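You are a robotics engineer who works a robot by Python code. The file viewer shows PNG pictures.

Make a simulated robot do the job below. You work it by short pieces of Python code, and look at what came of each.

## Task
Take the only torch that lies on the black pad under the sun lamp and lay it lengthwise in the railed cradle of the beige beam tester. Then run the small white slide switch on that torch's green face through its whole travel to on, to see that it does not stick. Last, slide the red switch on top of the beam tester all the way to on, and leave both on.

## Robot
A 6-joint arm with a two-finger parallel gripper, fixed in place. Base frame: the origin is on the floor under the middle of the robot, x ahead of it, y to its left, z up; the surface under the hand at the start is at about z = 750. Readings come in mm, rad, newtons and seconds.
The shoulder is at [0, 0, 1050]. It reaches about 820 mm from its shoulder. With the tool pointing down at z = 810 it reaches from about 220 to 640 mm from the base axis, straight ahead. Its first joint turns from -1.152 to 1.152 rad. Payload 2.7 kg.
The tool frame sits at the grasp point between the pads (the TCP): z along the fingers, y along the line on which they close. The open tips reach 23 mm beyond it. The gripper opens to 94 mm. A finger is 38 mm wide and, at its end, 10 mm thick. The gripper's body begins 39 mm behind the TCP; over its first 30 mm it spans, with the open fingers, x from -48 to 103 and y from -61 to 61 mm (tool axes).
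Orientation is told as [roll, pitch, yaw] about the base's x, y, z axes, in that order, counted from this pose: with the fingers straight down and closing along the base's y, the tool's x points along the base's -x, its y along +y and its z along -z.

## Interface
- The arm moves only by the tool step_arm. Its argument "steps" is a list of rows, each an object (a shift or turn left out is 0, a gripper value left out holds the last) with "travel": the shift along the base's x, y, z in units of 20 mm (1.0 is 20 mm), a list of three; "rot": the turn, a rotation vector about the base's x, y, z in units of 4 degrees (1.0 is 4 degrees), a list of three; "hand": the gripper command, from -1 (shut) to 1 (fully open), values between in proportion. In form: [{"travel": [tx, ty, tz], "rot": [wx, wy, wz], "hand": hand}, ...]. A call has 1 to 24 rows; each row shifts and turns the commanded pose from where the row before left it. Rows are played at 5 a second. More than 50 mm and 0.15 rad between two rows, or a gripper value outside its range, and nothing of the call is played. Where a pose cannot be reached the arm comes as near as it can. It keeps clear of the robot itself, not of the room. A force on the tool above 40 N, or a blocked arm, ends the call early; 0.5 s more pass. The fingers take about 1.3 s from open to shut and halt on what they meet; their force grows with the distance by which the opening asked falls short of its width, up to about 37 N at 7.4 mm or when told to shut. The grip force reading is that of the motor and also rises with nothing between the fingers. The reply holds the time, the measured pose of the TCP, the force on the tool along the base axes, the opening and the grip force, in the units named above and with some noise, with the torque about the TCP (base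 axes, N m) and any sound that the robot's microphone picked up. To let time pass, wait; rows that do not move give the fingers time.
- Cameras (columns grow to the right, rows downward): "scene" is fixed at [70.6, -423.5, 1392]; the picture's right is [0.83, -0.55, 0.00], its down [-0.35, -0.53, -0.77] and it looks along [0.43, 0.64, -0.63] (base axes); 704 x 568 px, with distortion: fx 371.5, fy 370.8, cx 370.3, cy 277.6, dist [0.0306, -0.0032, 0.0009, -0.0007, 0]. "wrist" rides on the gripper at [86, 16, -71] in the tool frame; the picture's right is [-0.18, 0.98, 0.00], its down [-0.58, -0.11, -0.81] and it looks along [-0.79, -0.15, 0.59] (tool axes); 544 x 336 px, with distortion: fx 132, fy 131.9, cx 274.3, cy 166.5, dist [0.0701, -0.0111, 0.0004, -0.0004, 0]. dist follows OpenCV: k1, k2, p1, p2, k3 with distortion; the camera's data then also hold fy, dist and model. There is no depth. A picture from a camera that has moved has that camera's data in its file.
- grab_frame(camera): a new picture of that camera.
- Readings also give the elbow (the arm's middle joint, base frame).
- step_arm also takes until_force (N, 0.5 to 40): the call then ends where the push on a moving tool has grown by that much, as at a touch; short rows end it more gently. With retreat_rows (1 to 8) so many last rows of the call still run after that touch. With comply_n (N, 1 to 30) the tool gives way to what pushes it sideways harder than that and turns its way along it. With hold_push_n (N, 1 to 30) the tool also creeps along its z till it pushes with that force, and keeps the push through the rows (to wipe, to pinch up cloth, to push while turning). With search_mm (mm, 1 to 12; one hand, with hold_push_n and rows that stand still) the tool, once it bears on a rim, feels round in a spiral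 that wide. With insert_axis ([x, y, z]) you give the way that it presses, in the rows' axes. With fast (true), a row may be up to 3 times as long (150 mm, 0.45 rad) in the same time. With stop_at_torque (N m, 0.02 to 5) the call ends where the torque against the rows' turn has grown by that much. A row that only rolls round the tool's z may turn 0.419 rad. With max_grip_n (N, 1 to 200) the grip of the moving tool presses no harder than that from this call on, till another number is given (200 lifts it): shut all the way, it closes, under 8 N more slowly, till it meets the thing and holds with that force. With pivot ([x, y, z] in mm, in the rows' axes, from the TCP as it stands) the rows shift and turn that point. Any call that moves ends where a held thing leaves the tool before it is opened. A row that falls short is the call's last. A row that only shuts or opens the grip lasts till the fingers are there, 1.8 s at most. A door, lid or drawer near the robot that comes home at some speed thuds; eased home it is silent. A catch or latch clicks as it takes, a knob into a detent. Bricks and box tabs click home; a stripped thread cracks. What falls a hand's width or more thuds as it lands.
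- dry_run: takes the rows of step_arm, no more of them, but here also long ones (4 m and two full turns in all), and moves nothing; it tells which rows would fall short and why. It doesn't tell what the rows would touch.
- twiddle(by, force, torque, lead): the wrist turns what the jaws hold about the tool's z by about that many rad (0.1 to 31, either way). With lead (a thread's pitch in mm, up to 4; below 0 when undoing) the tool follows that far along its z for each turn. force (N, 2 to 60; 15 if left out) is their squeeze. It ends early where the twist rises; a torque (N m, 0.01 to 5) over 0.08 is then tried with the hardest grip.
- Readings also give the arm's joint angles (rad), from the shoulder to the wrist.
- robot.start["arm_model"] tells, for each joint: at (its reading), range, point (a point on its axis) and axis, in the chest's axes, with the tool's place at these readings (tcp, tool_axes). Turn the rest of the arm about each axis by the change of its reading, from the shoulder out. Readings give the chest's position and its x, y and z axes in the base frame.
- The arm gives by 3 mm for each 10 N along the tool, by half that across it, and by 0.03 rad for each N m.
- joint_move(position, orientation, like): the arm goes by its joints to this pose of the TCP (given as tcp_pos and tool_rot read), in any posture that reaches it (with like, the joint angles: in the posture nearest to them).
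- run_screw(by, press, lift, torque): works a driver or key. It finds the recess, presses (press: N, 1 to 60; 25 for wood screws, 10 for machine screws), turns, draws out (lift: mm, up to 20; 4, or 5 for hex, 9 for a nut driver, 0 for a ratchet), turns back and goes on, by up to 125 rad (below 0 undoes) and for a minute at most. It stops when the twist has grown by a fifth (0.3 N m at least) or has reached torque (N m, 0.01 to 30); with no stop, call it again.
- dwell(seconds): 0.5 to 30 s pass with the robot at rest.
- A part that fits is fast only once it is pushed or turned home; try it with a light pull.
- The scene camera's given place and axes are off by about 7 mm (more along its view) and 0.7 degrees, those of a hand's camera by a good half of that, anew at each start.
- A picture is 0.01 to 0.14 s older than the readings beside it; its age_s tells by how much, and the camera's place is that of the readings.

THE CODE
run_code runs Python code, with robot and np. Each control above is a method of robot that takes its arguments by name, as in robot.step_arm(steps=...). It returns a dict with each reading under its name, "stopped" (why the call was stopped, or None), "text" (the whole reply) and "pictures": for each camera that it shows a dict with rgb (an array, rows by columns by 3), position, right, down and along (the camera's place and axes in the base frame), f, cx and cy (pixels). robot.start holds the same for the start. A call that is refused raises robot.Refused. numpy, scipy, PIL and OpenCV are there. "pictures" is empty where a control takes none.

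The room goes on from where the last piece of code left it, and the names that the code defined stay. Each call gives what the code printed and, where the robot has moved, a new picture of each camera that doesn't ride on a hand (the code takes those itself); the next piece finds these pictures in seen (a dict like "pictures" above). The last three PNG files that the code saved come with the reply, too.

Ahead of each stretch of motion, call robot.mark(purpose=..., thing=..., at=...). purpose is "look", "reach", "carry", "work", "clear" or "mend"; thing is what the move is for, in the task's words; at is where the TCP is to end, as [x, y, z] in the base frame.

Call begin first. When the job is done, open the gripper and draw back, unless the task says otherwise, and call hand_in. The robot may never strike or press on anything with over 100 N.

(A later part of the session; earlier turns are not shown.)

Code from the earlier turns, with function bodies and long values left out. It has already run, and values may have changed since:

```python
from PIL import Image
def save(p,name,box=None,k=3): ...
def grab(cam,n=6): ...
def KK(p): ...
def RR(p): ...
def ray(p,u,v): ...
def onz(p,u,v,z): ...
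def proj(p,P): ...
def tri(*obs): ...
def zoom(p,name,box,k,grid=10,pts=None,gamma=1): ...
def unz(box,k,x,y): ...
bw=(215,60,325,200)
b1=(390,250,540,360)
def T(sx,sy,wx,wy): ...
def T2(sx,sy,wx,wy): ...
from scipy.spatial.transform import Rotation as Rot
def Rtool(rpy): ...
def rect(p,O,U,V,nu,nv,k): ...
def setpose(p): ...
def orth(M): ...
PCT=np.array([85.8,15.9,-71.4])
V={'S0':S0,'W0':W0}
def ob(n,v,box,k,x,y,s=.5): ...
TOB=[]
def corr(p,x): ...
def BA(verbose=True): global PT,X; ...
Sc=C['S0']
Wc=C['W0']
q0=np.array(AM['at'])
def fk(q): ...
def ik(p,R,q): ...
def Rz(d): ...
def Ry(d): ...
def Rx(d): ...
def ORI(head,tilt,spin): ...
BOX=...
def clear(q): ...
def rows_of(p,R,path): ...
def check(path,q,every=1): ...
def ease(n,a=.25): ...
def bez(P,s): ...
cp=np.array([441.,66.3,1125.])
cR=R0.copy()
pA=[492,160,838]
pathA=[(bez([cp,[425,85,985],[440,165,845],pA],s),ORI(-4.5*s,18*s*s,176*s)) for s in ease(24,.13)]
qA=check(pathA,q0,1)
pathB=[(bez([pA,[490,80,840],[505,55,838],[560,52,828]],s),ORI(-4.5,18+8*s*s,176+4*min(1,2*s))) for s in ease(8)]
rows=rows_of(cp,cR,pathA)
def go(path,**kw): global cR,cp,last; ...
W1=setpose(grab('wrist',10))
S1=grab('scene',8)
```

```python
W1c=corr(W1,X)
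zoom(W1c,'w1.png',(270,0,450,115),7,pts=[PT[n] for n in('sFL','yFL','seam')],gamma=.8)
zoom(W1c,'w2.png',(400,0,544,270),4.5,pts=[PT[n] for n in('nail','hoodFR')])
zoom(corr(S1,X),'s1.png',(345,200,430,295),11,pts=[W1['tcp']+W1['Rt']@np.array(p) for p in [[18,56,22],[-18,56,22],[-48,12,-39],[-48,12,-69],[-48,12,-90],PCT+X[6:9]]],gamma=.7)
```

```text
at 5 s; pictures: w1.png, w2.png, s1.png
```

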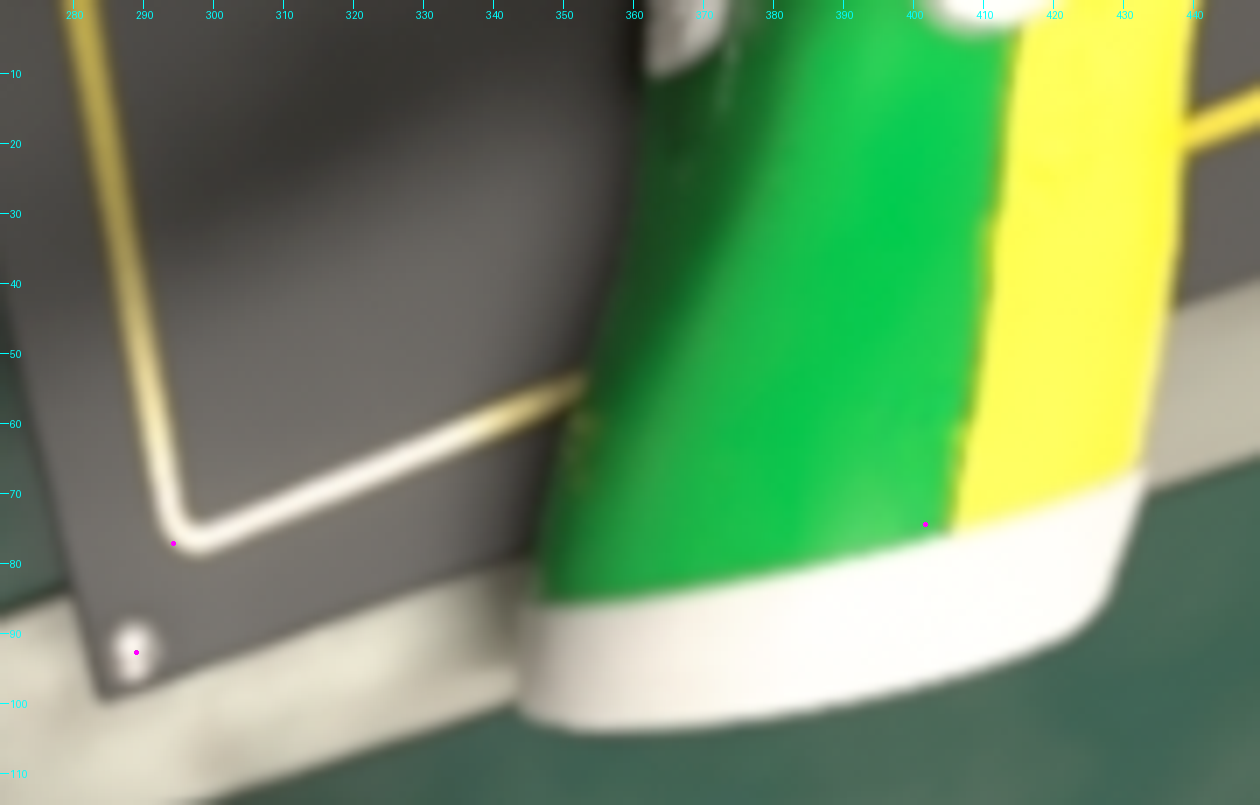

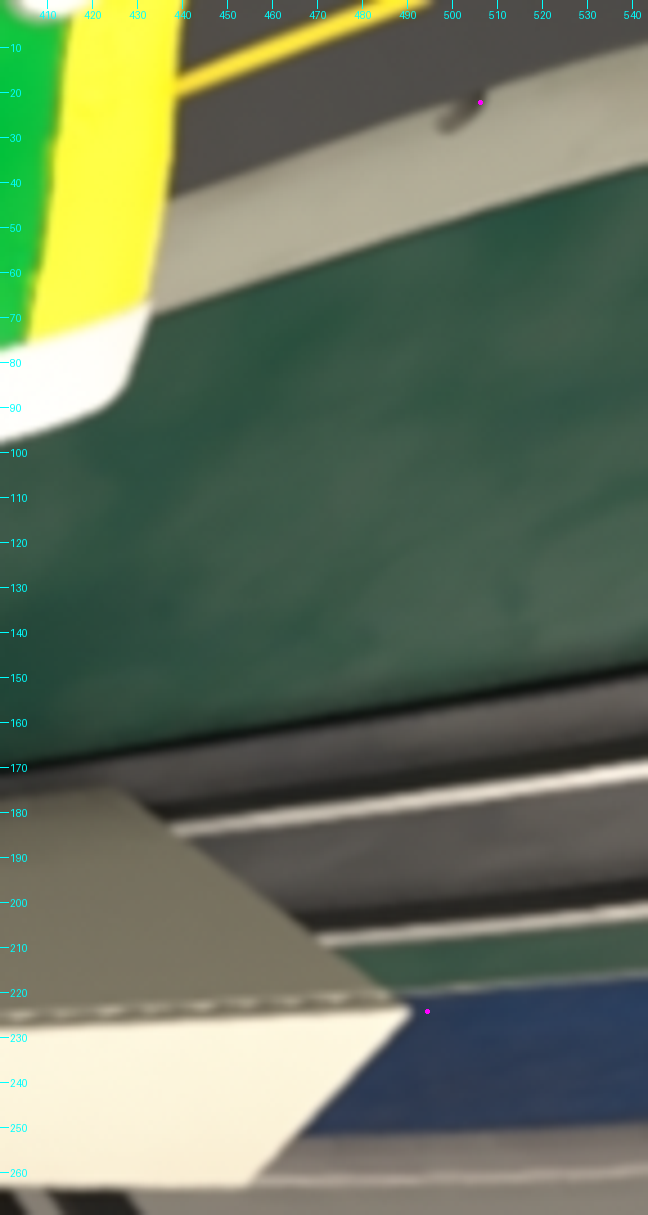

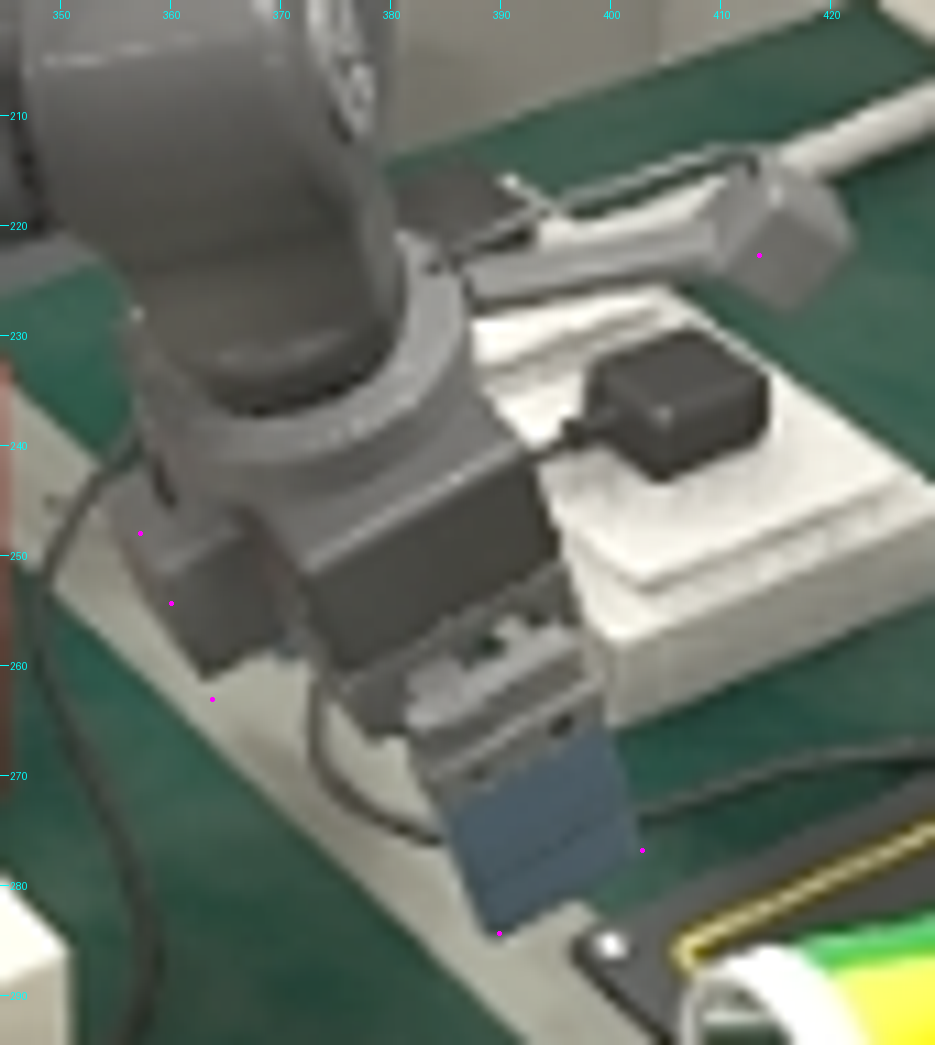

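```python
ob('sFL','W1',(270,0),7,134,650,.6); ob('yFL','W1',(270,0),7,178,547,.8); ob('seam','W1',(270,0),7,951,535,.7)
ob('nail','W1',(400,0),4.5,462,113,1); ob('hoodFR','W1',(400,0),4.5,413,1010,.8)
TOB.append(([-18,56,22],'S0','W1',*unz((345,200),11,495,940),.8)); TOB.append(([18,56,22],'S0','W1',*unz((345,200),11,645,848),.8))
C=BA()
HP=np.array([[x,y,z] for x in(-26,0,26) for y in(-61,0,61) for z in(-39,-90)]+[[-48,y,z] for y in(-15,15) for z in(-44,-85)]+[[x,y,23] for x in(-19,19) for y in(-57,57)]+[[x,y,z] for x,z in[(84,-80),(100,-60),(120,-83),(103,-114)] for y in(0,36)],float)
pB=[535,135,843]
pathB=[(bez([pA,[515,153,840],pB],s),ORI(-4.5,18+4*s,176+4*s),1-.35*s) for s in ease(4)]
qB=check(pathB,qA)
pC=[583,51,822]
pathC=[(bez([pB,[560,105,848],[570,52,850],pC],s),ORI(-4.5,22+4*min(1,1.3*s),180),.65) for s in ease(6)]
qC=check(pathC,qB)
go(pathB)
W2=setpose(grab('wrist',10)); V['W2']=W2
save(W2,'w.png',k=2.5)
zoom(corr(W2,X),'w1.png',(300,0,430,140),8,gamma=.7)
```

```text
scene [ 2.1  7.2 -0.3] [-0.75, 0.67, -0.17] wrist [ 8.4 -0.8 -5. ] [-0.19, -0.09, -0.11] cost 15.900441956890523
hoodFR [359.5 -28.9 837.6] [('S0', [0.2, -0.1]), ('W0', [0.6, -0.8]), ('W1', [0.2, -0.2])]
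lampBFL [ 555.   105.9 1009.8] [('S0', [-0.1, 0.1]), ('W0', [0.0, 0.2])]
lampTFL [ 553.7  105.1 1055.3] [('S0', [0.0, -0.0]), ('W0', [-0.0, -0.0])]
nail [521.3 -49.3 750. ] [('S0', [-0.0, -0.2]), ('W0', [0.1, -0.6]), ('W1', [0.3, -0.3])]
railR1 [ 346.9 -215.8  767.4] [('S0', [0.1, -0.0]), ('W0', [0.0, -0.1])]
rsw [698.4 -49.5 798.3] [('S0', [-0.1, 0.1]), ('W0', [-0.0, 0.3])]
sBL [731.  137.5 756.3] [('S0', [-0.1, 0.3]), ('W0', [0.1, 0.4])]
sFL [531.8 137.7 756. ] [('S0', [0.0, 0.0]), ('W0', [0.0, 0.1]), ('W1', [0.0, 0.3])]
sFR [531.5 -96.  756. ] [('S0', [-0.1, -0.1]), ('W0', [-0.2, 0.1])]
seam [522.3  56.1 813.9] [('S0', [0.3, -0.2]), ('W0', [-0.6, 0.1]), ('W1', [-0.1, 0.1])]
slot [571.9  52.2 805.8] [('S0', [0.1, -0.0]), ('W0', [0.0, -0.1])]
tail [677.6  45.6 797. ] [('S0', [0.2, -0.2]), ('W0', [0.0, -0.3])]
ts2 [ 360.3 -241.7  756.2] [('S0', [0.1, -0.0]), ('W0', [0.1, -0.2])]
yBL [656.  127.4 755.2] [('S0', [0.3, -0.0]), ('W0', [0.2, -0.4])]
yBR [656.4 -85.6 755.2] [('S0', [0.0, 0.1]), ('W0', [0.1, 0.0])]
yFL [543.6 127.8 755.2] [('S0', [0.0, 0.0]), ('W0', [-0.2, -0.1]), ('W1', [-0.4, -0.0])]
yFR [544.4 -85.4 755.2] [('S0', [-0.1, 0.1]), ('W0', [0.0, 0.2])]
tool [[0.3, -0.1], [-0.2, -0.2], [-0.2, -0.0], [-0.7, -0.1], [-0.4, -0.4], [0.4, 0.1], [0.5, 0.5], [-1.8, -0.4], [-0.3, -0.2], [0.5, -0.6], [-0.2, 0.2]]
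0 [499.6 157.4 838.7] [-0.44, 0.83, -0.0, 1.74, -0.53, 0.32, -2.08] {'lamp': 28, 'post': 142, 'hood': 99, 'box': 70}
1 [514.2 150.2 840.2] [-0.41, 0.85, 0.0, 1.71, -0.55, 0.31, -2.11] {'lamp': 24, 'post': 128, 'hood': 108, 'box': 83}
2 [528.3 140.7 842. ] [-0.39, 0.86, -0.0, 1.68, -0.57, 0.31, -2.14] {'lamp': 21, 'post': 114, 'hood': 116, 'box': 94}
3 [535. 135. 843.] [-0.37, 0.87, 0.0, 1.67, -0.58, 0.3, -2.16] {'lamp': 19, 'post': 107, 'hood': 120, 'box': 100}
0 [540.1 128.2 844. ] [-0.36, 0.87, -0.0, 1.66, -0.58, 0.3, -2.18] {'lamp': 18, 'post': 100, 'hood': 123, 'box': 105}
1 [553.2 105.4 845.9] [-0.31, 0.88, -0.0, 1.64, -0.57, 0.28, -2.24] {'lamp': 15, 'post': 81, 'hood': 132, 'box': 117}
2 [563.5  82.1 844.9] [-0.26, 0.89, 0.0, 1.63, -0.57, 0.26, -2.27] {'lamp': 15, 'post': 68, 'hood': 139, 'box': 125}
3 [572.2  62.8 839.3] [-0.22, 0.91, -0.0, 1.61, -0.61, 0.22, -2.28] {'lamp': 14, 'post': 61, 'hood': 142, 'box': 123}
4 [580.3  52.  827.6] [-0.19, 0.95, 0.0, 1.58, -0.6, 0.21, -2.3] {'lamp': 11, 'post': 52, 'hood': 145, 'box': 122}
5 [583.  51. 822.] [-0.19, 0.97, -0.0, 1.56, -0.6, 0.21, -2.3] {'lamp': 11, 'post': 49, 'hood': 143, 'box': 121}
clock: 6.8
tcp_pos: [536.3, 134.6, 841.8]
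tool_rot: [0.001, 0.383, 3.064]
contact_force: [-0.8, -0.8, -0.7]
ft_torque: [0.03, 0.01, -0.03]
gripper_width: 77.0
finger_force: 0.0
joint angles: [-0.372, 0.874, 0.0, 1.66, -0.572, 0.307, -2.169]
elbow: [246.1, 95.5, 1232.7]
joints allow a turn about the tool's z of: [5.236, -0.873]
chest position: [-0.3, -0.6, 1049.9]
chest axes: [[1.0, 0.0, 0.0], [0.0, 1.0, 0.0], [0.0, 0.0, 1.0]]
pos err [ 1.3 -0.4 -1.2] rot err deg [-0.   0.1  0. ]
at 7 s; pictures: scene, w.png, w1.png
```

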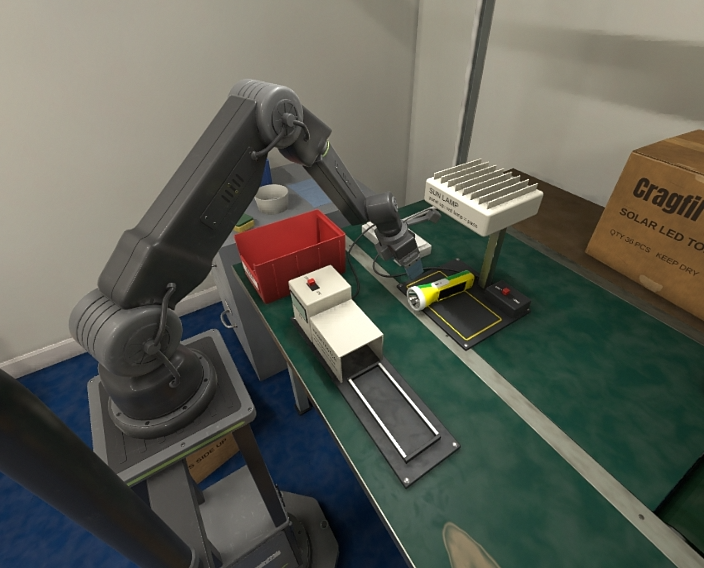

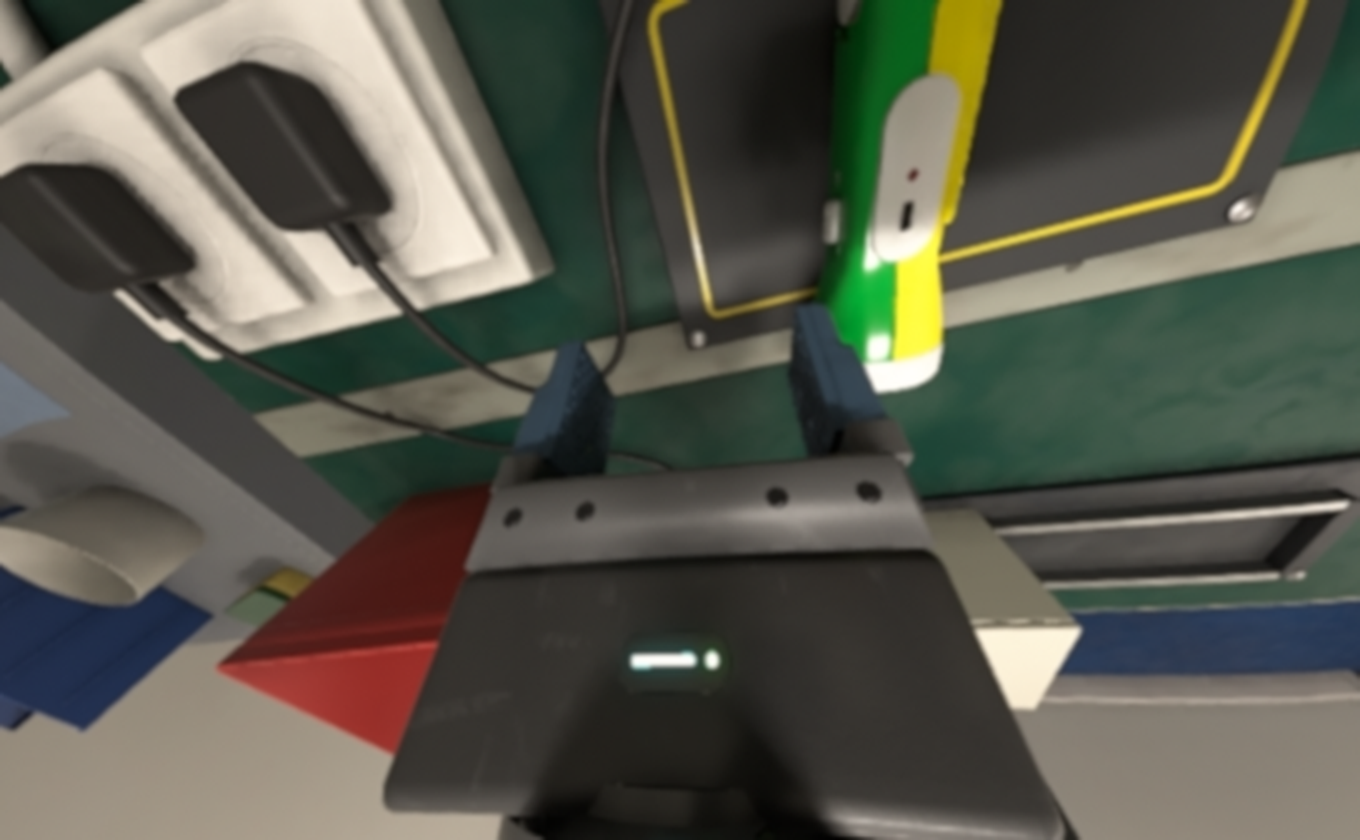

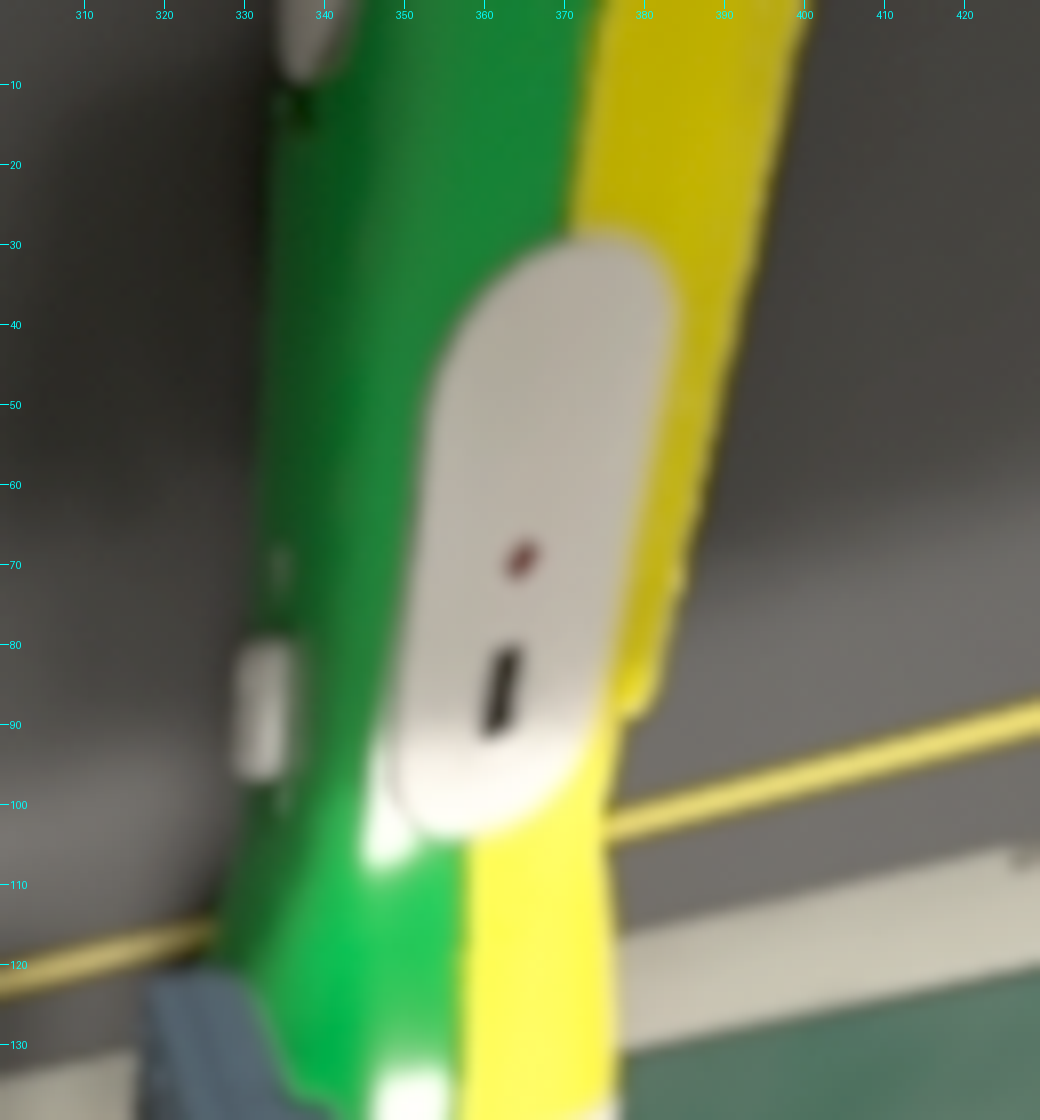

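```python
W2=setpose(grab('wrist',30)); V['W2']=W2
z0=(0,0)
for n,x,y,s in [('sFL',698,339,.6),('yFL',712,317,.8),('sFR',1241,210,.8),('yFR',1222,188,1),('nail',1074,265,1),('yBL',650,11,1.5),('hoodFR',1082,628,.8),('seam',892,362,.8)]: ob(n,'W2',z0,2.5,x,y,s)
bz=(300,0); ob('slot','W2',bz,8,501,692,.5)
ob('plateF','W2',bz,8,468,839,.8); ob('plateF','W1',(270,0),7,1020,27,1)
ob('plateB','W2',bz,8,570,236,.8); ob('plateB','W0',bw,8,514,458,.8); ob('plateB','S0',b1,8,467,243,.8)
ob('led','W2',bz,8,522,559,.5); ob('led','S0',b1,8,406,263,.5)
C=BA()
ax=PT['tail']-PT['seam']; print(np.degrees(np.arctan2(ax[1],ax[0])))
ax=PT['plateB']-PT['plateF']; print(np.degrees(np.arctan2(ax[1],ax[0])))
print('seam far',onz(C['W2'],*unz(bz,8,603,0),801.5))
print('sw front outer-lower',tri((C['W2'],*unz(bz,8,236,780)),(C['W1'],*unz((270,0),7,646,80))))
print('sw front',tri((C['W2'],*unz(bz,8,262,780)),(C['W1'],*unz((270,0),7,690,68)),(C['W0'],*unz(bw,8,550,327))))
print('sw rear',tri((C['W2'],*unz(bz,8,268,640)),(C['W0'],*unz(bw,8,552,370))))
def gam(a,g=.55): return ((a/255.)**g*255).astype(np.uint8)
U=[np.cos(.068),-np.sin(.068),0]
ims=[gam(rect(C[k],[510,73,815],U,[0,0,-1],150,62,7)) for k in('W1','W2')]
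Image.fromarray(np.vstack(ims)).save('w1.png')
zoom(C['W2'],'w2.png',(315,45,360,125),14,gamma=.5)
```

```text
scene [ 1.5  7.5 -1.2] [-0.73, 0.55, -0.2] wrist [ 8.  -0.4 -4.6] [-0.09, -0.16, -0.04] cost 20.875609348266092
hoodFR [360.1 -28.9 837.4] [('S0', [0.3, 0.0]), ('W0', [0.8, -0.8]), ('W1', [0.3, -0.2]), ('W2', [-0.1, 0.1])]
lampBFL [ 555.   105.6 1010.4] [('S0', [-0.1, 0.2]), ('W0', [0.0, 0.2])]
lampTFL [ 553.7  104.9 1055.6] [('S0', [-0.0, 0.0]), ('W0', [0.0, 0.0])]
led [584.5  50.8 805.1] [('W2', [-0.0, 0.0]), ('S0', [0.1, -0.0])]
nail [521.6 -48.9 750.3] [('S0', [-0.3, -0.2]), ('W0', [0.4, -0.8]), ('W1', [0.5, -0.6]), ('W2', [0.2, 0.3])]
plateB [607.8  49.1 803.6] [('W2', [-0.1, 0.0]), ('W0', [-0.4, -0.0]), ('S0', [0.2, -0.2])]
plateF [558.5  53.  804.4] [('W2', [0.1, 0.1]), ('W1', [-0.1, -0.1])]
railR1 [ 347.3 -215.8  768.1] [('S0', [0.1, -0.0]), ('W0', [0.0, -0.1])]
rsw [698.1 -50.  799.8] [('S0', [-0.1, 0.1]), ('W0', [-0.0, 0.3])]
sBL [730.8 136.5 758. ] [('S0', [-0.1, 0.4]), ('W0', [0.2, 0.5])]
sFL [532.1 137.1 757.5] [('S0', [0.0, -0.1]), ('W0', [0.1, 0.2]), ('W1', [0.1, 0.2]), ('W2', [0.2, 0.1])]
sFR [531.7 -96.5 757.6] [('S0', [0.0, -0.1]), ('W0', [-0.3, 0.2]), ('W2', [-0.3, 0.2])]
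seam [522.6  56.  814.3] [('S0', [0.1, -0.2]), ('W0', [-0.4, -0.0]), ('W1', [-0.1, -0.0]), ('W2', [-0.0, 0.1])]
slot [573.1  51.9 806. ] [('S0', [0.3, 0.1]), ('W0', [0.1, 0.1]), ('W2', [-0.0, 0.0])]
tail [677.4  44.9 798.5] [('S0', [0.1, -0.1]), ('W0', [0.0, -0.3])]
ts2 [ 360.6 -241.7  757.3] [('S0', [0.1, -0.1]), ('W0', [0.0, -0.2])]
yBL [656.5 126.5 756.9] [('S0', [0.5, -0.1]), ('W0', [0.3, -0.3]), ('W2', [0.1, 0.6])]
yBR [656.1 -86.1 756.9] [('S0', [-0.0, 0.1]), ('W0', [0.1, 0.0])]
yFL [543.5 127.  756.9] [('S0', [-0.1, -0.0]), ('W0', [-0.2, -0.1]), ('W1', [0.1, 0.1]), ('W2', [-0.4, -0.5])]
yFR [543.7 -86.  756.9] [('S0', [-0.3, 0.2]), ('W0', [-0.2, 0.0]), ('W2', [-0.4, -1.1])]
tool [[0.2, -0.1], [-0.2, -0.2], [-0.2, -0.1], [-0.7, -0.1], [-0.4, -0.4], [0.1, 0.1], [0.2, 0.4], [-1.7, -0.5], [-0.2, -0.2], [0.5, -0.4], [-0.2, 0.4]]
-4.10663679650358
-4.496432394009
seam far [622.1  47.6 801.5]
sw front outer-lower (array([568. ,  72.1, 779.7]), [0.3, 0.3])
sw front (array([567.3,  70.7, 785.1]), [0.8, 0.4, 0.9])
sw rear (array([583.2,  70.1, 787.1]), [0.2, 0.2])
at 7 s; pictures: w1.png, w2.png
```

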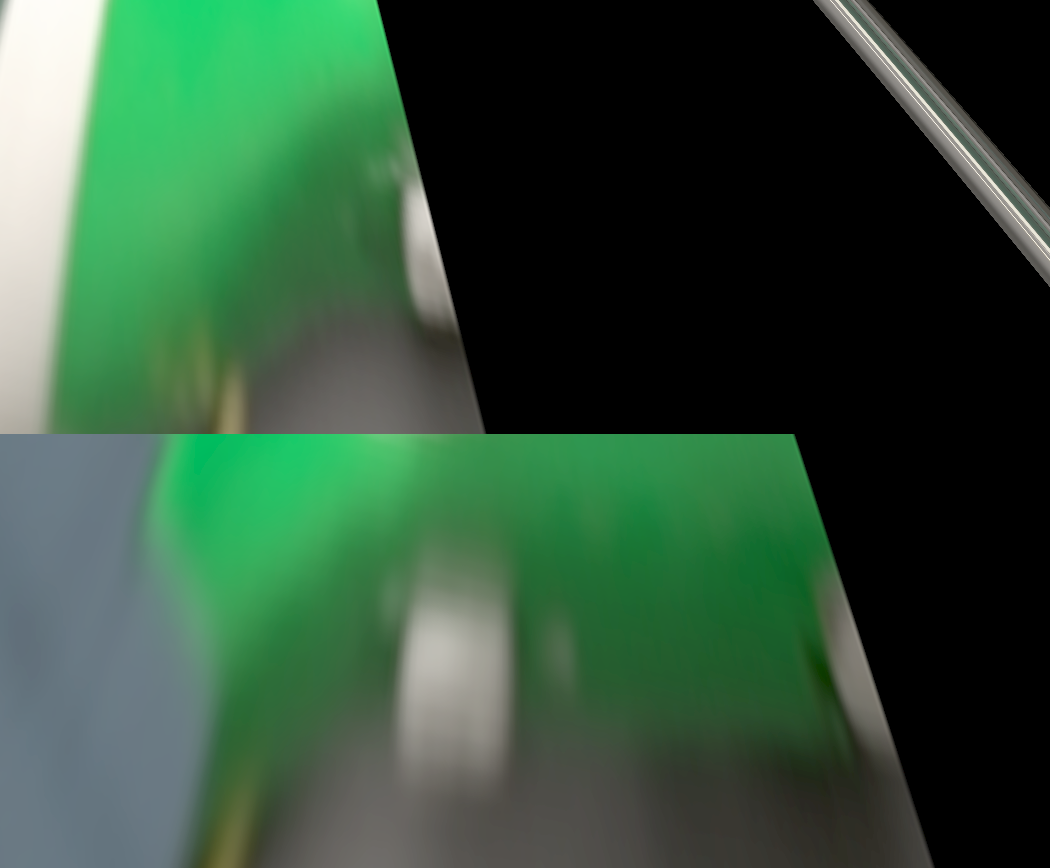

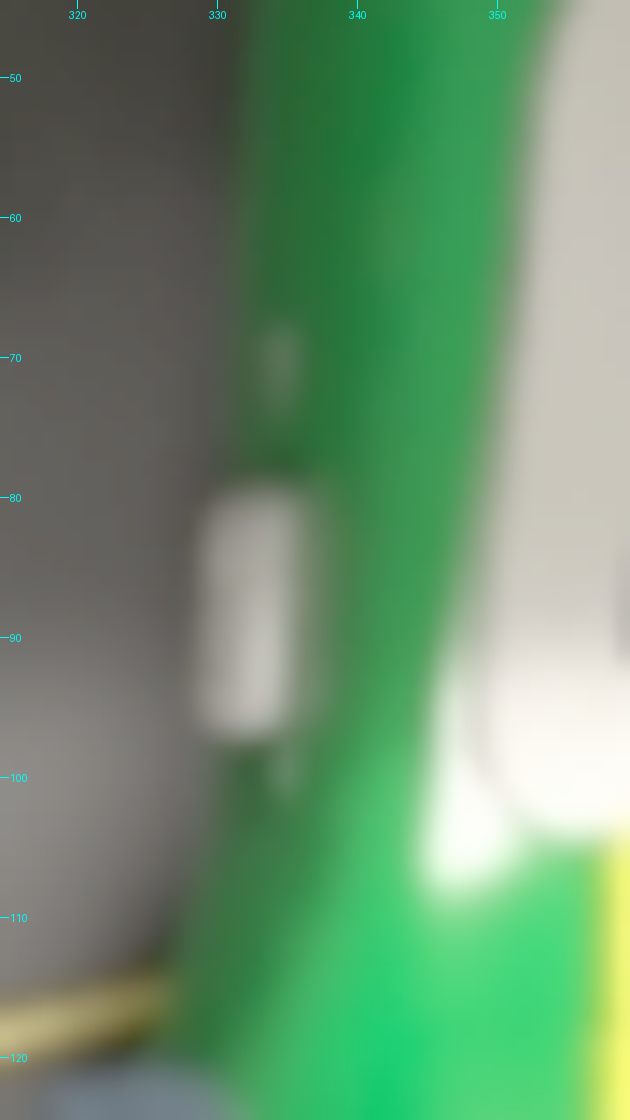

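```python
pG=[604.5,48.5,799.5]
pathC=[(bez([pB,[556,105,853],[556,52,850],[572,48,826],pG],s),ORI(-4.5,22+4*min(1,1.5*s),180),.65-.35*np.clip((s-.7)/.3,0,1)) for s in ease(10,.3)]
qC=check(pathC,qB)
for it in pathC: print((it[0]+it[1]@np.array([-19,38,23])),(it[0]+it[1]@np.array([-48,0,-46])))
```

```text
0 [536.9 132.1 843.9] [-0.37, 0.87, 0.0, 1.67, -0.58, 0.3, -2.17] {'lamp': 18, 'post': 104, 'hood': 121, 'box': 102}
1 [542.  122.6 846.1] [-0.35, 0.87, -0.0, 1.66, -0.57, 0.3, -2.2] {'lamp': 16, 'post': 96, 'hood': 125, 'box': 107}
2 [548.6 105.5 847.7] [-0.31, 0.87, 0.0, 1.66, -0.57, 0.28, -2.23] {'lamp': 13, 'post': 85, 'hood': 129, 'box': 113}
3 [555.1  85.8 846.3] [-0.27, 0.87, 0.0, 1.66, -0.59, 0.25, -2.25] {'lamp': 14, 'post': 75, 'hood': 133, 'box': 119}
4 [561.7  69.2 841.2] [-0.23, 0.89, -0.0, 1.65, -0.63, 0.22, -2.24] {'lamp': 18, 'post': 70, 'hood': 135, 'box': 119}
5 [570.   57.4 832.5] [-0.2, 0.92, -0.0, 1.64, -0.68, 0.19, -2.21] {'lamp': 17, 'post': 63, 'hood': 138, 'box': 115}
6 [581.1  50.8 820.9] [-0.19, 0.97, 0.0, 1.57, -0.63, 0.2, -2.28] {'lamp': 13, 'post': 51, 'hood': 140, 'box': 118}
7 [593.   48.7 809.4] [-0.18, 1.02, 0.0, 1.49, -0.56, 0.22, -2.36] {'lamp': 13, 'post': 39, 'hood': 143, 'box': 123}
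8 [601.5  48.5 802. ] [-0.18, 1.06, -0.0, 1.43, -0.51, 0.23, -2.41] {'lamp': 16, 'post': 31, 'hood': 147, 'box': 126}
9 [604.5  48.5 799.5] [-0.18, 1.08, 0.0, 1.41, -0.49, 0.24, -2.42] {'lamp': 19, 'post': 28, 'hood': 148, 'box': 128}
[525.   94.9 815.4] [475.3 136.9 868.4]
[530.3  85.4 817.5] [480.2 127.4 870.1]
[537.3  68.3 819.1] [486.5 110.4 871. ]
[544.2  48.5 817.6] [492.7  90.7 868.7]
[551.3  31.9 812.3] [499.   74.2 862.6]
[560.   20.1 803.5] [507.   62.4 853. ]
[571.1  13.5 791.9] [518.   55.8 841.2]
[583.1  11.4 780.4] [529.9  53.7 829.7]
[591.5  11.1 773. ] [538.3  53.4 822.3]
[594.5  11.2 770.5] [541.4  53.5 819.8]
at 7 s; pictures: none, as the robot has not moved
```

```python
go(pathC)
W3=setpose(grab('wrist',10)); S3=grab('scene',8); V['W3']=W3
print(W3['tcp'])
zoom(corr(W3,X),'w.png',(170,0,380,200),5,gamma=.7)
zoom(S3,'s1.png',(370,170,550,350),5.5,gamma=.8)
```

```text
clock: 9.1
tcp_pos: [605.6, 45.8, 798.1]
tool_rot: [0.005, 0.453, 3.068]
contact_force: [-0.1, 0.5, -0.2]
ft_torque: [0.02, 0.0, 0.02]
gripper_width: 62.5
finger_force: 0.1
joint angles: [-0.18, 1.08, 0.0, 1.405, -0.487, 0.244, -2.438]
elbow: [289.6, 52.2, 1174.2]
joints allow a turn about the tool's z of: [5.411, -0.524]
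chest position: [-0.3, -0.6, 1049.9]
chest axes: [[1.0, 0.0, 0.0], [0.0, 1.0, 0.0], [0.0, 0.0, 1.0]]
pos err [ 1.1 -2.7 -1.4] rot err deg [-0.3  0.1  0.2]
[606.6  46.9 798.5]
at 9 s; pictures: scene, w.png, s1.png
```

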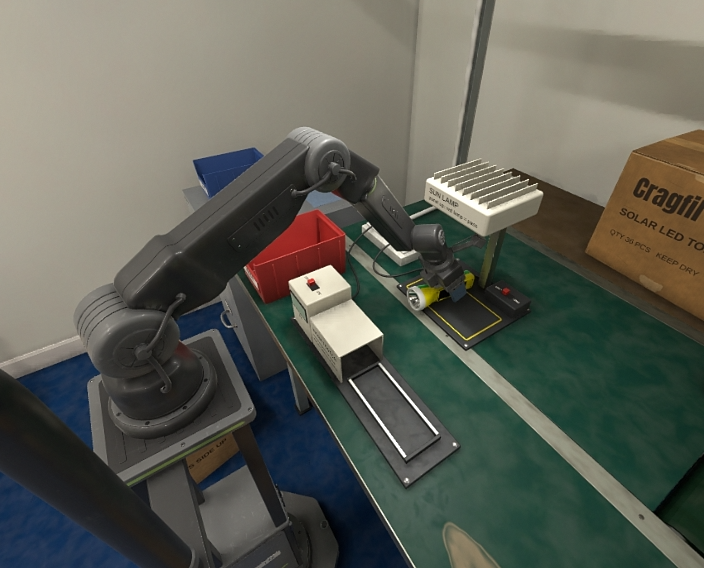

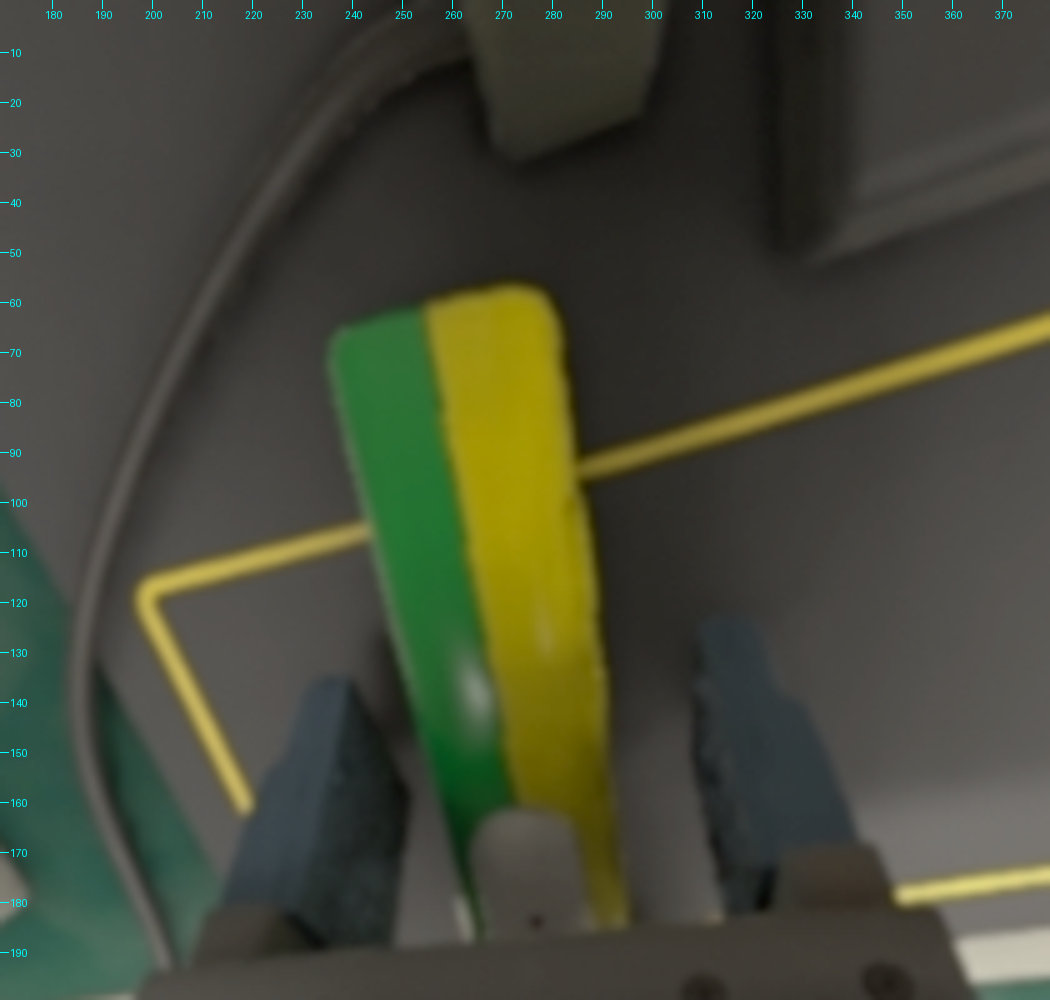

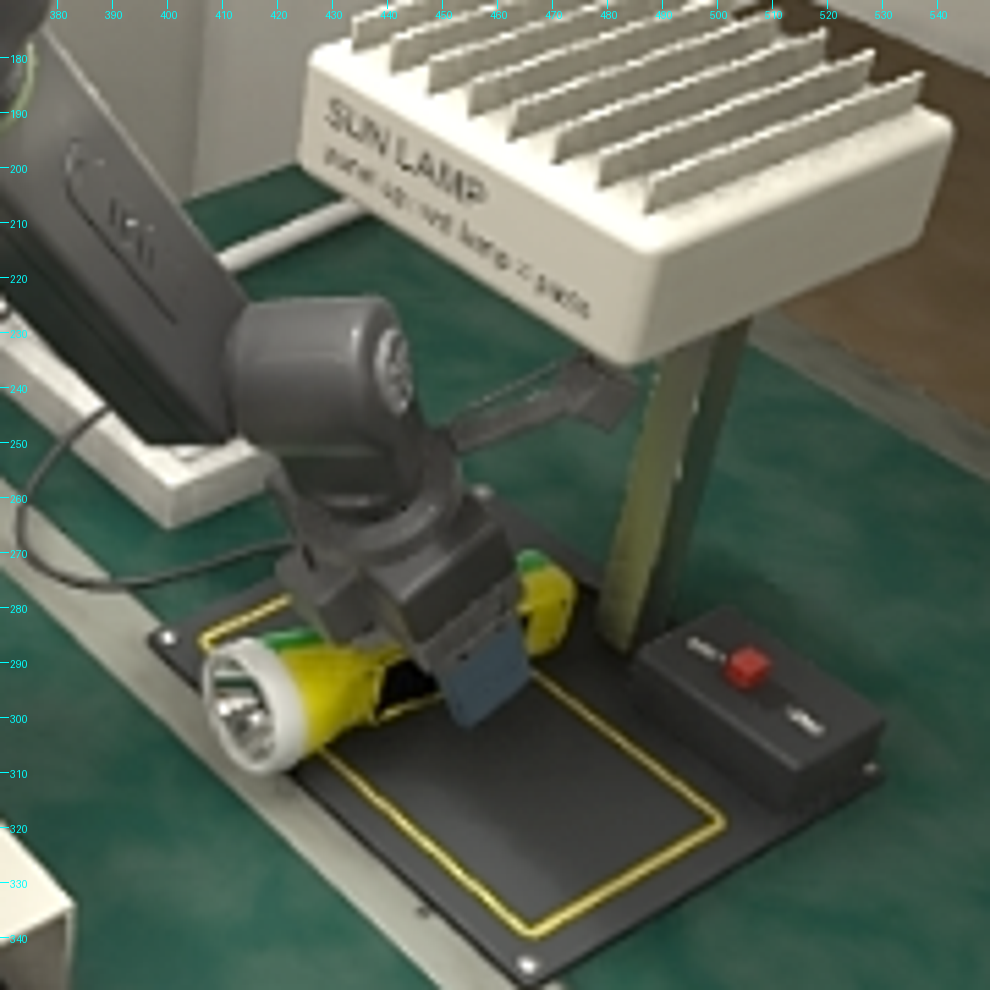

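```python
bz3=(170,0)
ob('led','W3',bz3,5,537,921,.6); ob('plateB','W3',bz3,5,520,808,.8); ob('yBL','W3',bz3,5,140,592,1.2)
C=BA(False); print(X[6:9],{n:PT[n] for n in('led','plateB','yBL','seam')})
c=C['W3']
print('tail seam',[onz(c,*unz(bz3,5,424,307),z) for z in(760,780,797)])
print('green edge',[onz(c,*unz(bz3,5,x,y),789) for x,y in[(330,370),(370,530),(440,790)]])
print('yellow edge',[onz(c,*unz(bz3,5,x,y),782) for x,y in[(562,340),(578,470),(590,520),(608,680),(627,900)]])
print('switch rear',onz(c,*unz(bz3,5,457,897),790))
print('lens edge W1',onz(C['W1'],*unz((270,0),7,900,690),814),'W2',onz(C['W2'],*unz(z0,2.5,888,392),814))
print('fing',[onz(c,*unz(bz3,5,x,y),787) for x,y in[(350,678),(700,620)]])
print('side panel front',[onz(C['W2'],*unz(bz,8,300,86),z) for z in(775,780,785)])
```

```text
[ 8.2 -0.5 -4.7] {'led': array([584.8,  50.8, 804.6]), 'plateB': array([608.2,  48.7, 802.6]), 'yBL': array([656.6, 126.8, 756.8]), 'seam': array([522.7,  56. , 814.2])}
tail seam [array([687. ,  49.6, 760. ]), array([682.8,  46.6, 780. ]), array([679.3,  44.1, 797. ])]
green edge [array([677.7,  61.2, 789. ]), array([656.6,  63. , 789. ]), array([609.2,  66. , 789. ])]
yellow edge [array([673.6,  27.2, 782. ]), array([656.7,  28.1, 782. ]), array([649.1,  27.6, 782. ]), array([621.7,  29.5, 782. ]), array([571.3,  34.5, 782. ])]
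switch rear [584.5  69.7 790. ]
lens edge W1 [508.6  57.4 814. ] W2 [508.7  56.5 814. ]
fing [array([634. ,  76.3, 787. ]), array([629.7,  12.2, 787. ])]
side panel front [array([630.1,  63.7, 775. ]), array([629.1,  65.2, 780. ]), array([628.1,  66.7, 785. ])]
at 9 s; pictures: none, as the robot has not moved
```

```python
go([(cp+[0,2.2,0.5],cR,0.0),(cp+[0,2.2,0.5],cR,-1)],max_grip_n=25)
W4=setpose(grab('wrist',10)); S4=grab('scene',6)
print(W4['tcp'])
zoom(corr(W4,X),'w.png',(170,0,380,200),5,gamma=.7)
```

```text
clock: 11.0
tcp_pos: [604.8, 49.8, 800.1]
tool_rot: [0.005, 0.453, 3.068]
contact_force: [0.1, 0.4, -0.2]
ft_torque: [-0.03, -0.06, -0.03]
gripper_width: 33.7
finger_force: 22.2
joint angles: [-0.185, 1.08, 0.0, 1.403, -0.49, 0.25, -2.428]
elbow: [293.0, 54.6, 1174.9]
joints allow a turn about the tool's z of: [5.411, -0.524]
chest position: [-0.3, -0.6, 1049.9]
chest axes: [[1.0, 0.0, 0.0], [0.0, 1.0, 0.0], [0.0, 0.0, 1.0]]
pos err [ 0.3 -0.9  0.1] rot err deg [-0.3  0.1  0.2]
[606.8  50.  799.2]
at 11 s; pictures: scene, w.png
```

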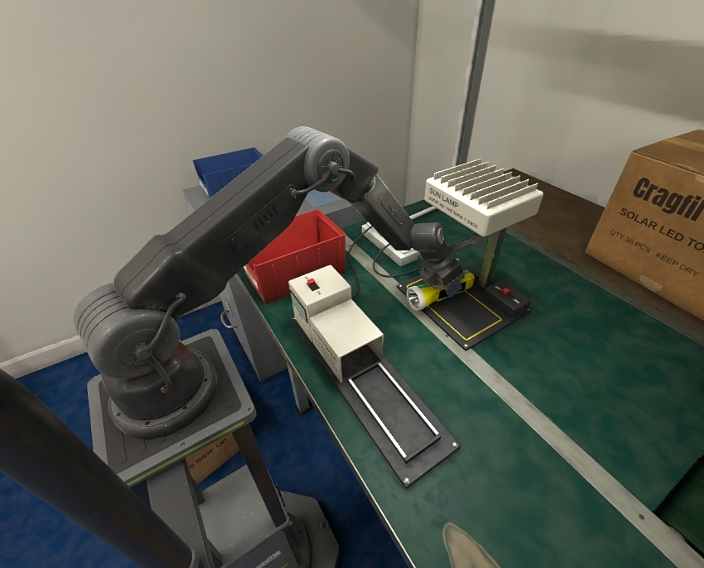

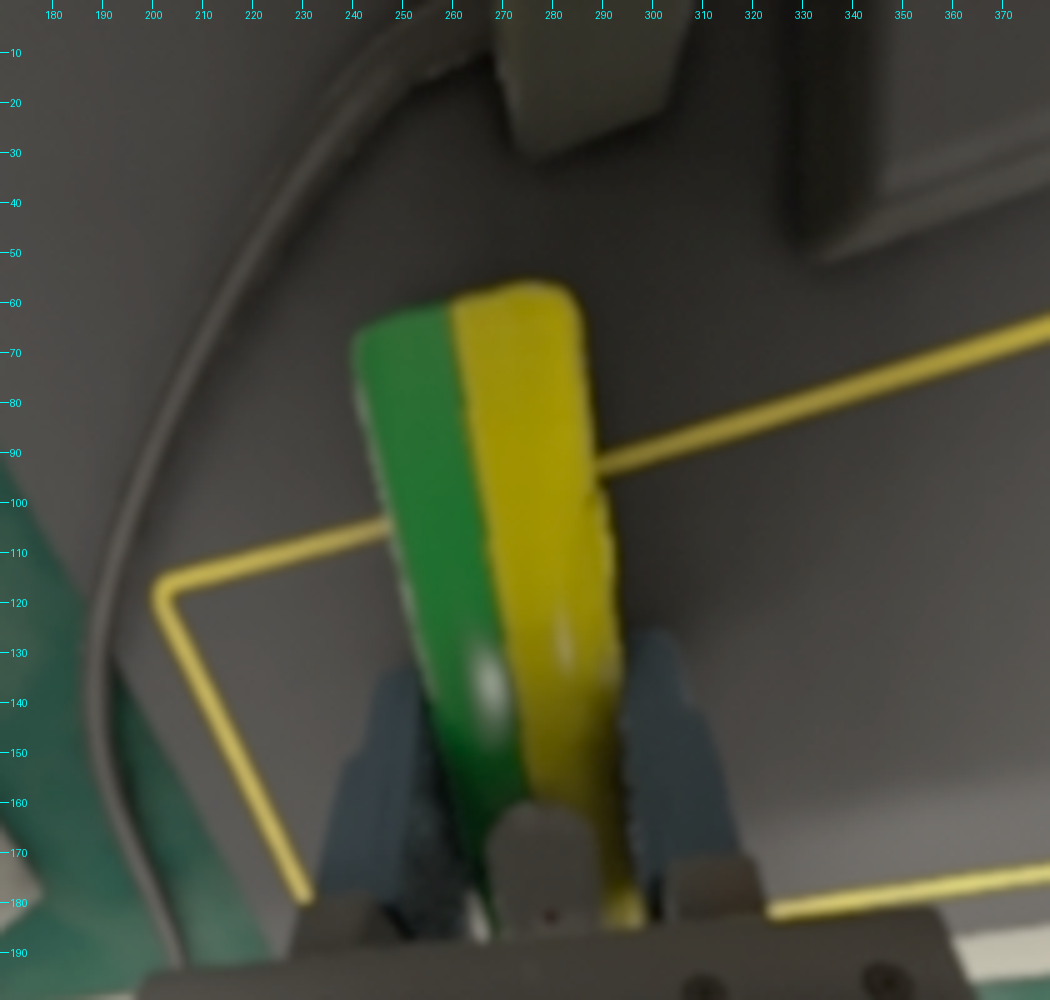

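```python
gT=np.array([606.0,49.7,799.4]); gR=W4['Rt']
L=Rz(-4.4)@np.array([-1.,0,0]); G=Rz(-4.4)@np.array([0,1.,0])
lensC=np.array([509,57,785.5]); tailC=np.array([679.3,44.1,778])
TW=[lensC-L*d+29*(np.cos(t)*G+np.sin(t)*np.array([0,0,1])) for d in(0,14) for t in np.linspace(0,2*np.pi,13)[:-1]]+[tailC+G*a+np.array([0,0,b]) for a in(-17,17) for b in(-21,21)]
TT=(np.array(TW)-gT)@gR
HP0=HP.copy(); HP=np.vstack([HP0,TT]); BOX['lsw']=([672,-90,750],[730,0,806])
pD=[309.4,-141,826]
def sm(x): x=np.clip(x,0,1); return x*x*(3-2*x)
pathD=[(bez([cp,[590,52,835],[500,45,822],[490,-150,850],[370,-160,845],pD],s),ORI(-4.5-85.5*(.5*sm((s-.12)/.8)+.5*np.clip((s-.12)/.8,0,1)),26,180)) for s in ease(20,.2)]
qD=check(pathD,np.array(last['joint angles']))
rows=rows_of(cp,cR,pathD); print(max(np.linalg.norm(r['rot'])*4 for r in rows),max(np.linalg.norm(r['travel'])*20 for r in rows))
print(robot.dry_run(steps=rows)['text'])
```

```text
0 [603.9  50.7 801.3] [-0.19, 1.07, -0.0, 1.42, -0.5, 0.24, -2.41] {'lamp': 17, 'post': 27, 'hood': 144, 'box': 128, 'lsw': 28}
1 [601.5  50.8 805. ] [-0.19, 1.06, -0.0, 1.43, -0.51, 0.24, -2.41] {'lamp': 13, 'post': 29, 'hood': 142, 'box': 128, 'lsw': 28}
2 [596.2  50.2 810.2] [-0.19, 1.03, -0.0, 1.47, -0.53, 0.23, -2.38] {'lamp': 11, 'post': 34, 'hood': 136, 'box': 127, 'lsw': 27}
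3 [586.3  47.3 815.9] [-0.18, 0.99, -0.0, 1.54, -0.6, 0.2, -2.31] {'lamp': 12, 'post': 44, 'hood': 126, 'box': 121, 'lsw': 28}
4 [572.6  40.3 820.9] [-0.17, 0.95, 0.0, 1.64, -0.87, 0.18, -1.99] {'lamp': 21, 'post': 56, 'hood': 112, 'box': 109, 'lsw': 31}
5 [557.4  28.8 824.7] [-0.14, 0.91, 0.0, 1.74, -1.15, 0.18, -1.65] {'lamp': 34, 'post': 70, 'hood': 95, 'box': 105, 'lsw': 47}
6 [541.2  12.9 828. ] [-0.11, 0.87, 0.0, 1.81, -1.32, 0.21, -1.39] {'lamp': 31, 'post': 87, 'hood': 79, 'box': 98, 'lsw': 56}
7 [524.2  -6.7 830.8] [-0.08, 0.83, -0.0, 1.88, -1.4, 0.25, -1.22] {'lamp': 28, 'post': 112, 'hood': 64, 'box': 92, 'lsw': 74}
8 [506.5 -28.9 833.5] [-0.05, 0.8, 0.0, 1.93, -1.42, 0.28, -1.09] {'lamp': 27, 'post': 141, 'hood': 50, 'box': 90, 'lsw': 96}
9 [487.9 -52.5 835.8] [-0.02, 0.78, 0.0, 1.98, -1.41, 0.32, -1.0] {'lamp': 45, 'post': 161, 'hood': 38, 'box': 93, 'lsw': 119}
10 [468.3 -76.  837.8] [0.02, 0.75, -0.0, 2.03, -1.38, 0.36, -0.91] {'lamp': 77, 'post': 188, 'hood': 26, 'box': 100, 'lsw': 143}
11 [447.5 -97.9 839.2] [0.05, 0.73, -0.0, 2.07, -1.35, 0.39, -0.84] {'lamp': 95, 'post': 216, 'hood': 14, 'box': 110, 'lsw': 162}
12 [ 425.4 -116.8  839.9] [0.09, 0.71, 0.0, 2.12, -1.33, 0.42, -0.76] {'lamp': 107, 'post': 244, 'hood': 8, 'box': 120, 'lsw': 187}
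13 [ 402.1 -131.5  839.6] [0.12, 0.69, -0.0, 2.17, -1.32, 0.44, -0.68] {'lamp': 126, 'post': 265, 'hood': 12, 'box': 129, 'lsw': 215}
14 [ 378.  -141.4  838.2] [0.15, 0.67, -0.0, 2.22, -1.32, 0.45, -0.59] {'lamp': 144, 'post': 285, 'hood': 16, 'box': 136, 'lsw': 241}
15 [ 353.7 -145.9  835.4] [0.17, 0.65, 0.0, 2.28, -1.36, 0.45, -0.48] {'lamp': 162, 'post': 305, 'hood': 19, 'box': 139, 'lsw': 265}
16 [ 333.1 -145.8  831.9] [0.19, 0.64, 0.0, 2.34, -1.42, 0.45, -0.37] {'lamp': 181, 'post': 323, 'hood': 19, 'box': 140, 'lsw': 282}
17 [ 319.4 -143.6  828.8] [0.2, 0.63, 0.0, 2.39, -1.52, 0.44, -0.28] {'lamp': 196, 'post': 335, 'hood': 17, 'box': 138, 'lsw': 295}
18 [ 311.8 -141.7  826.7] [0.21, 0.63, 0.0, 2.41, -1.58, 0.44, -0.23] {'lamp': 205, 'post': 342, 'hood': 15, 'box': 136, 'lsw': 302}
19 [ 309.4 -141.   826. ] [0.21, 0.63, -0.0, 2.42, -1.6, 0.44, -0.21] {'lamp': 208, 'post': 344, 'hood': 14, 'box': 135, 'lsw': 304}
8.33545417785645 30.64299908735865
every row is in reach
at 11 s; pictures: scene
```

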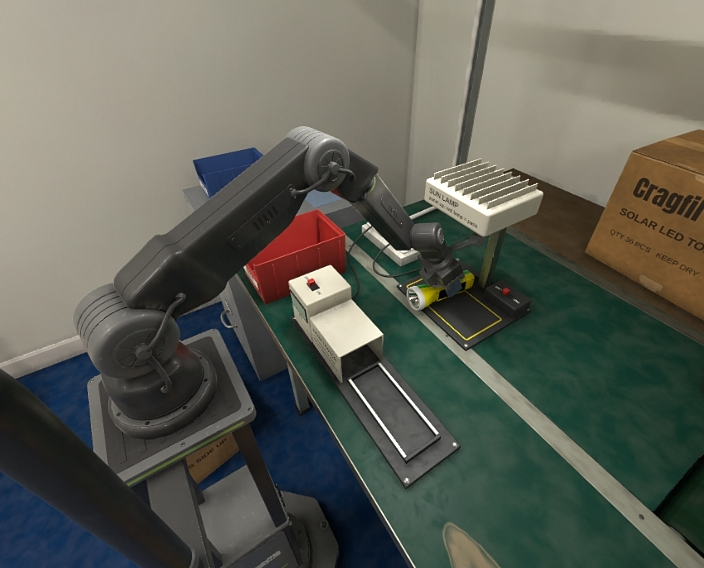

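```python
pathD=[(bez([cp,[588,52,835],[500,45,822],[500,-170,850],[375,-182,845],pD],s),ORI(-4.5-85.5*(.5*sm((s-.12)/.8)+.5*np.clip((s-.12)/.8,0,1)),26,180)) for s in ease(21,.2)]
q=np.array(last['joint angles']); mins={}
for it in pathD:
    q=ik(it[0],it[1],q)
    for k,v in clear(q).items(): mins[k]=min(mins.get(k,999),v)
print(mins); assert min(mins.values())>=10
robot.mark(purpose='carry',thing='torch to the railed cradle of the beam tester',at=[309,-137,800])
go(pathD)
W5=setpose(grab('wrist',10)); S5=grab('scene',10); V['W5']=W5
print(W5['tcp'])
save(W5,'w.png',k=2.5)
zoom(corr(S5,X),'s1.png',(310,300,480,495),6,pts=TT@W5['Rt'].T+W5['tcp'])
```

```text
{'lamp': 11, 'post': 27, 'hood': 14, 'box': 96, 'lsw': 28}
clock: 15.5
tcp_pos: [310.9, -140.1, 825.5]
tool_rot: [0.007, 0.455, 1.571]
contact_force: [-0.7, 0.4, -1.4]
ft_torque: [-0.05, 0.02, -0.01]
gripper_width: 33.7
finger_force: 22.2
joint angles: [0.204, 0.628, 0.0, 2.416, -1.56, 0.445, -0.236]
elbow: [205.4, -44.9, 1291.8]
joints allow a turn about the tool's z of: [3.142, -2.793]
chest position: [-0.3, -0.6, 1049.9]
chest axes: [[1.0, 0.0, 0.0], [0.0, 1.0, 0.0], [0.0, 0.0, 1.0]]
pos err [ 1.5  0.9 -0.5] rot err deg [-0.1  0.4 -0.2]
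[ 311.2 -139.9  825.2]
at 16 s; pictures: scene, w.png, s1.png
```

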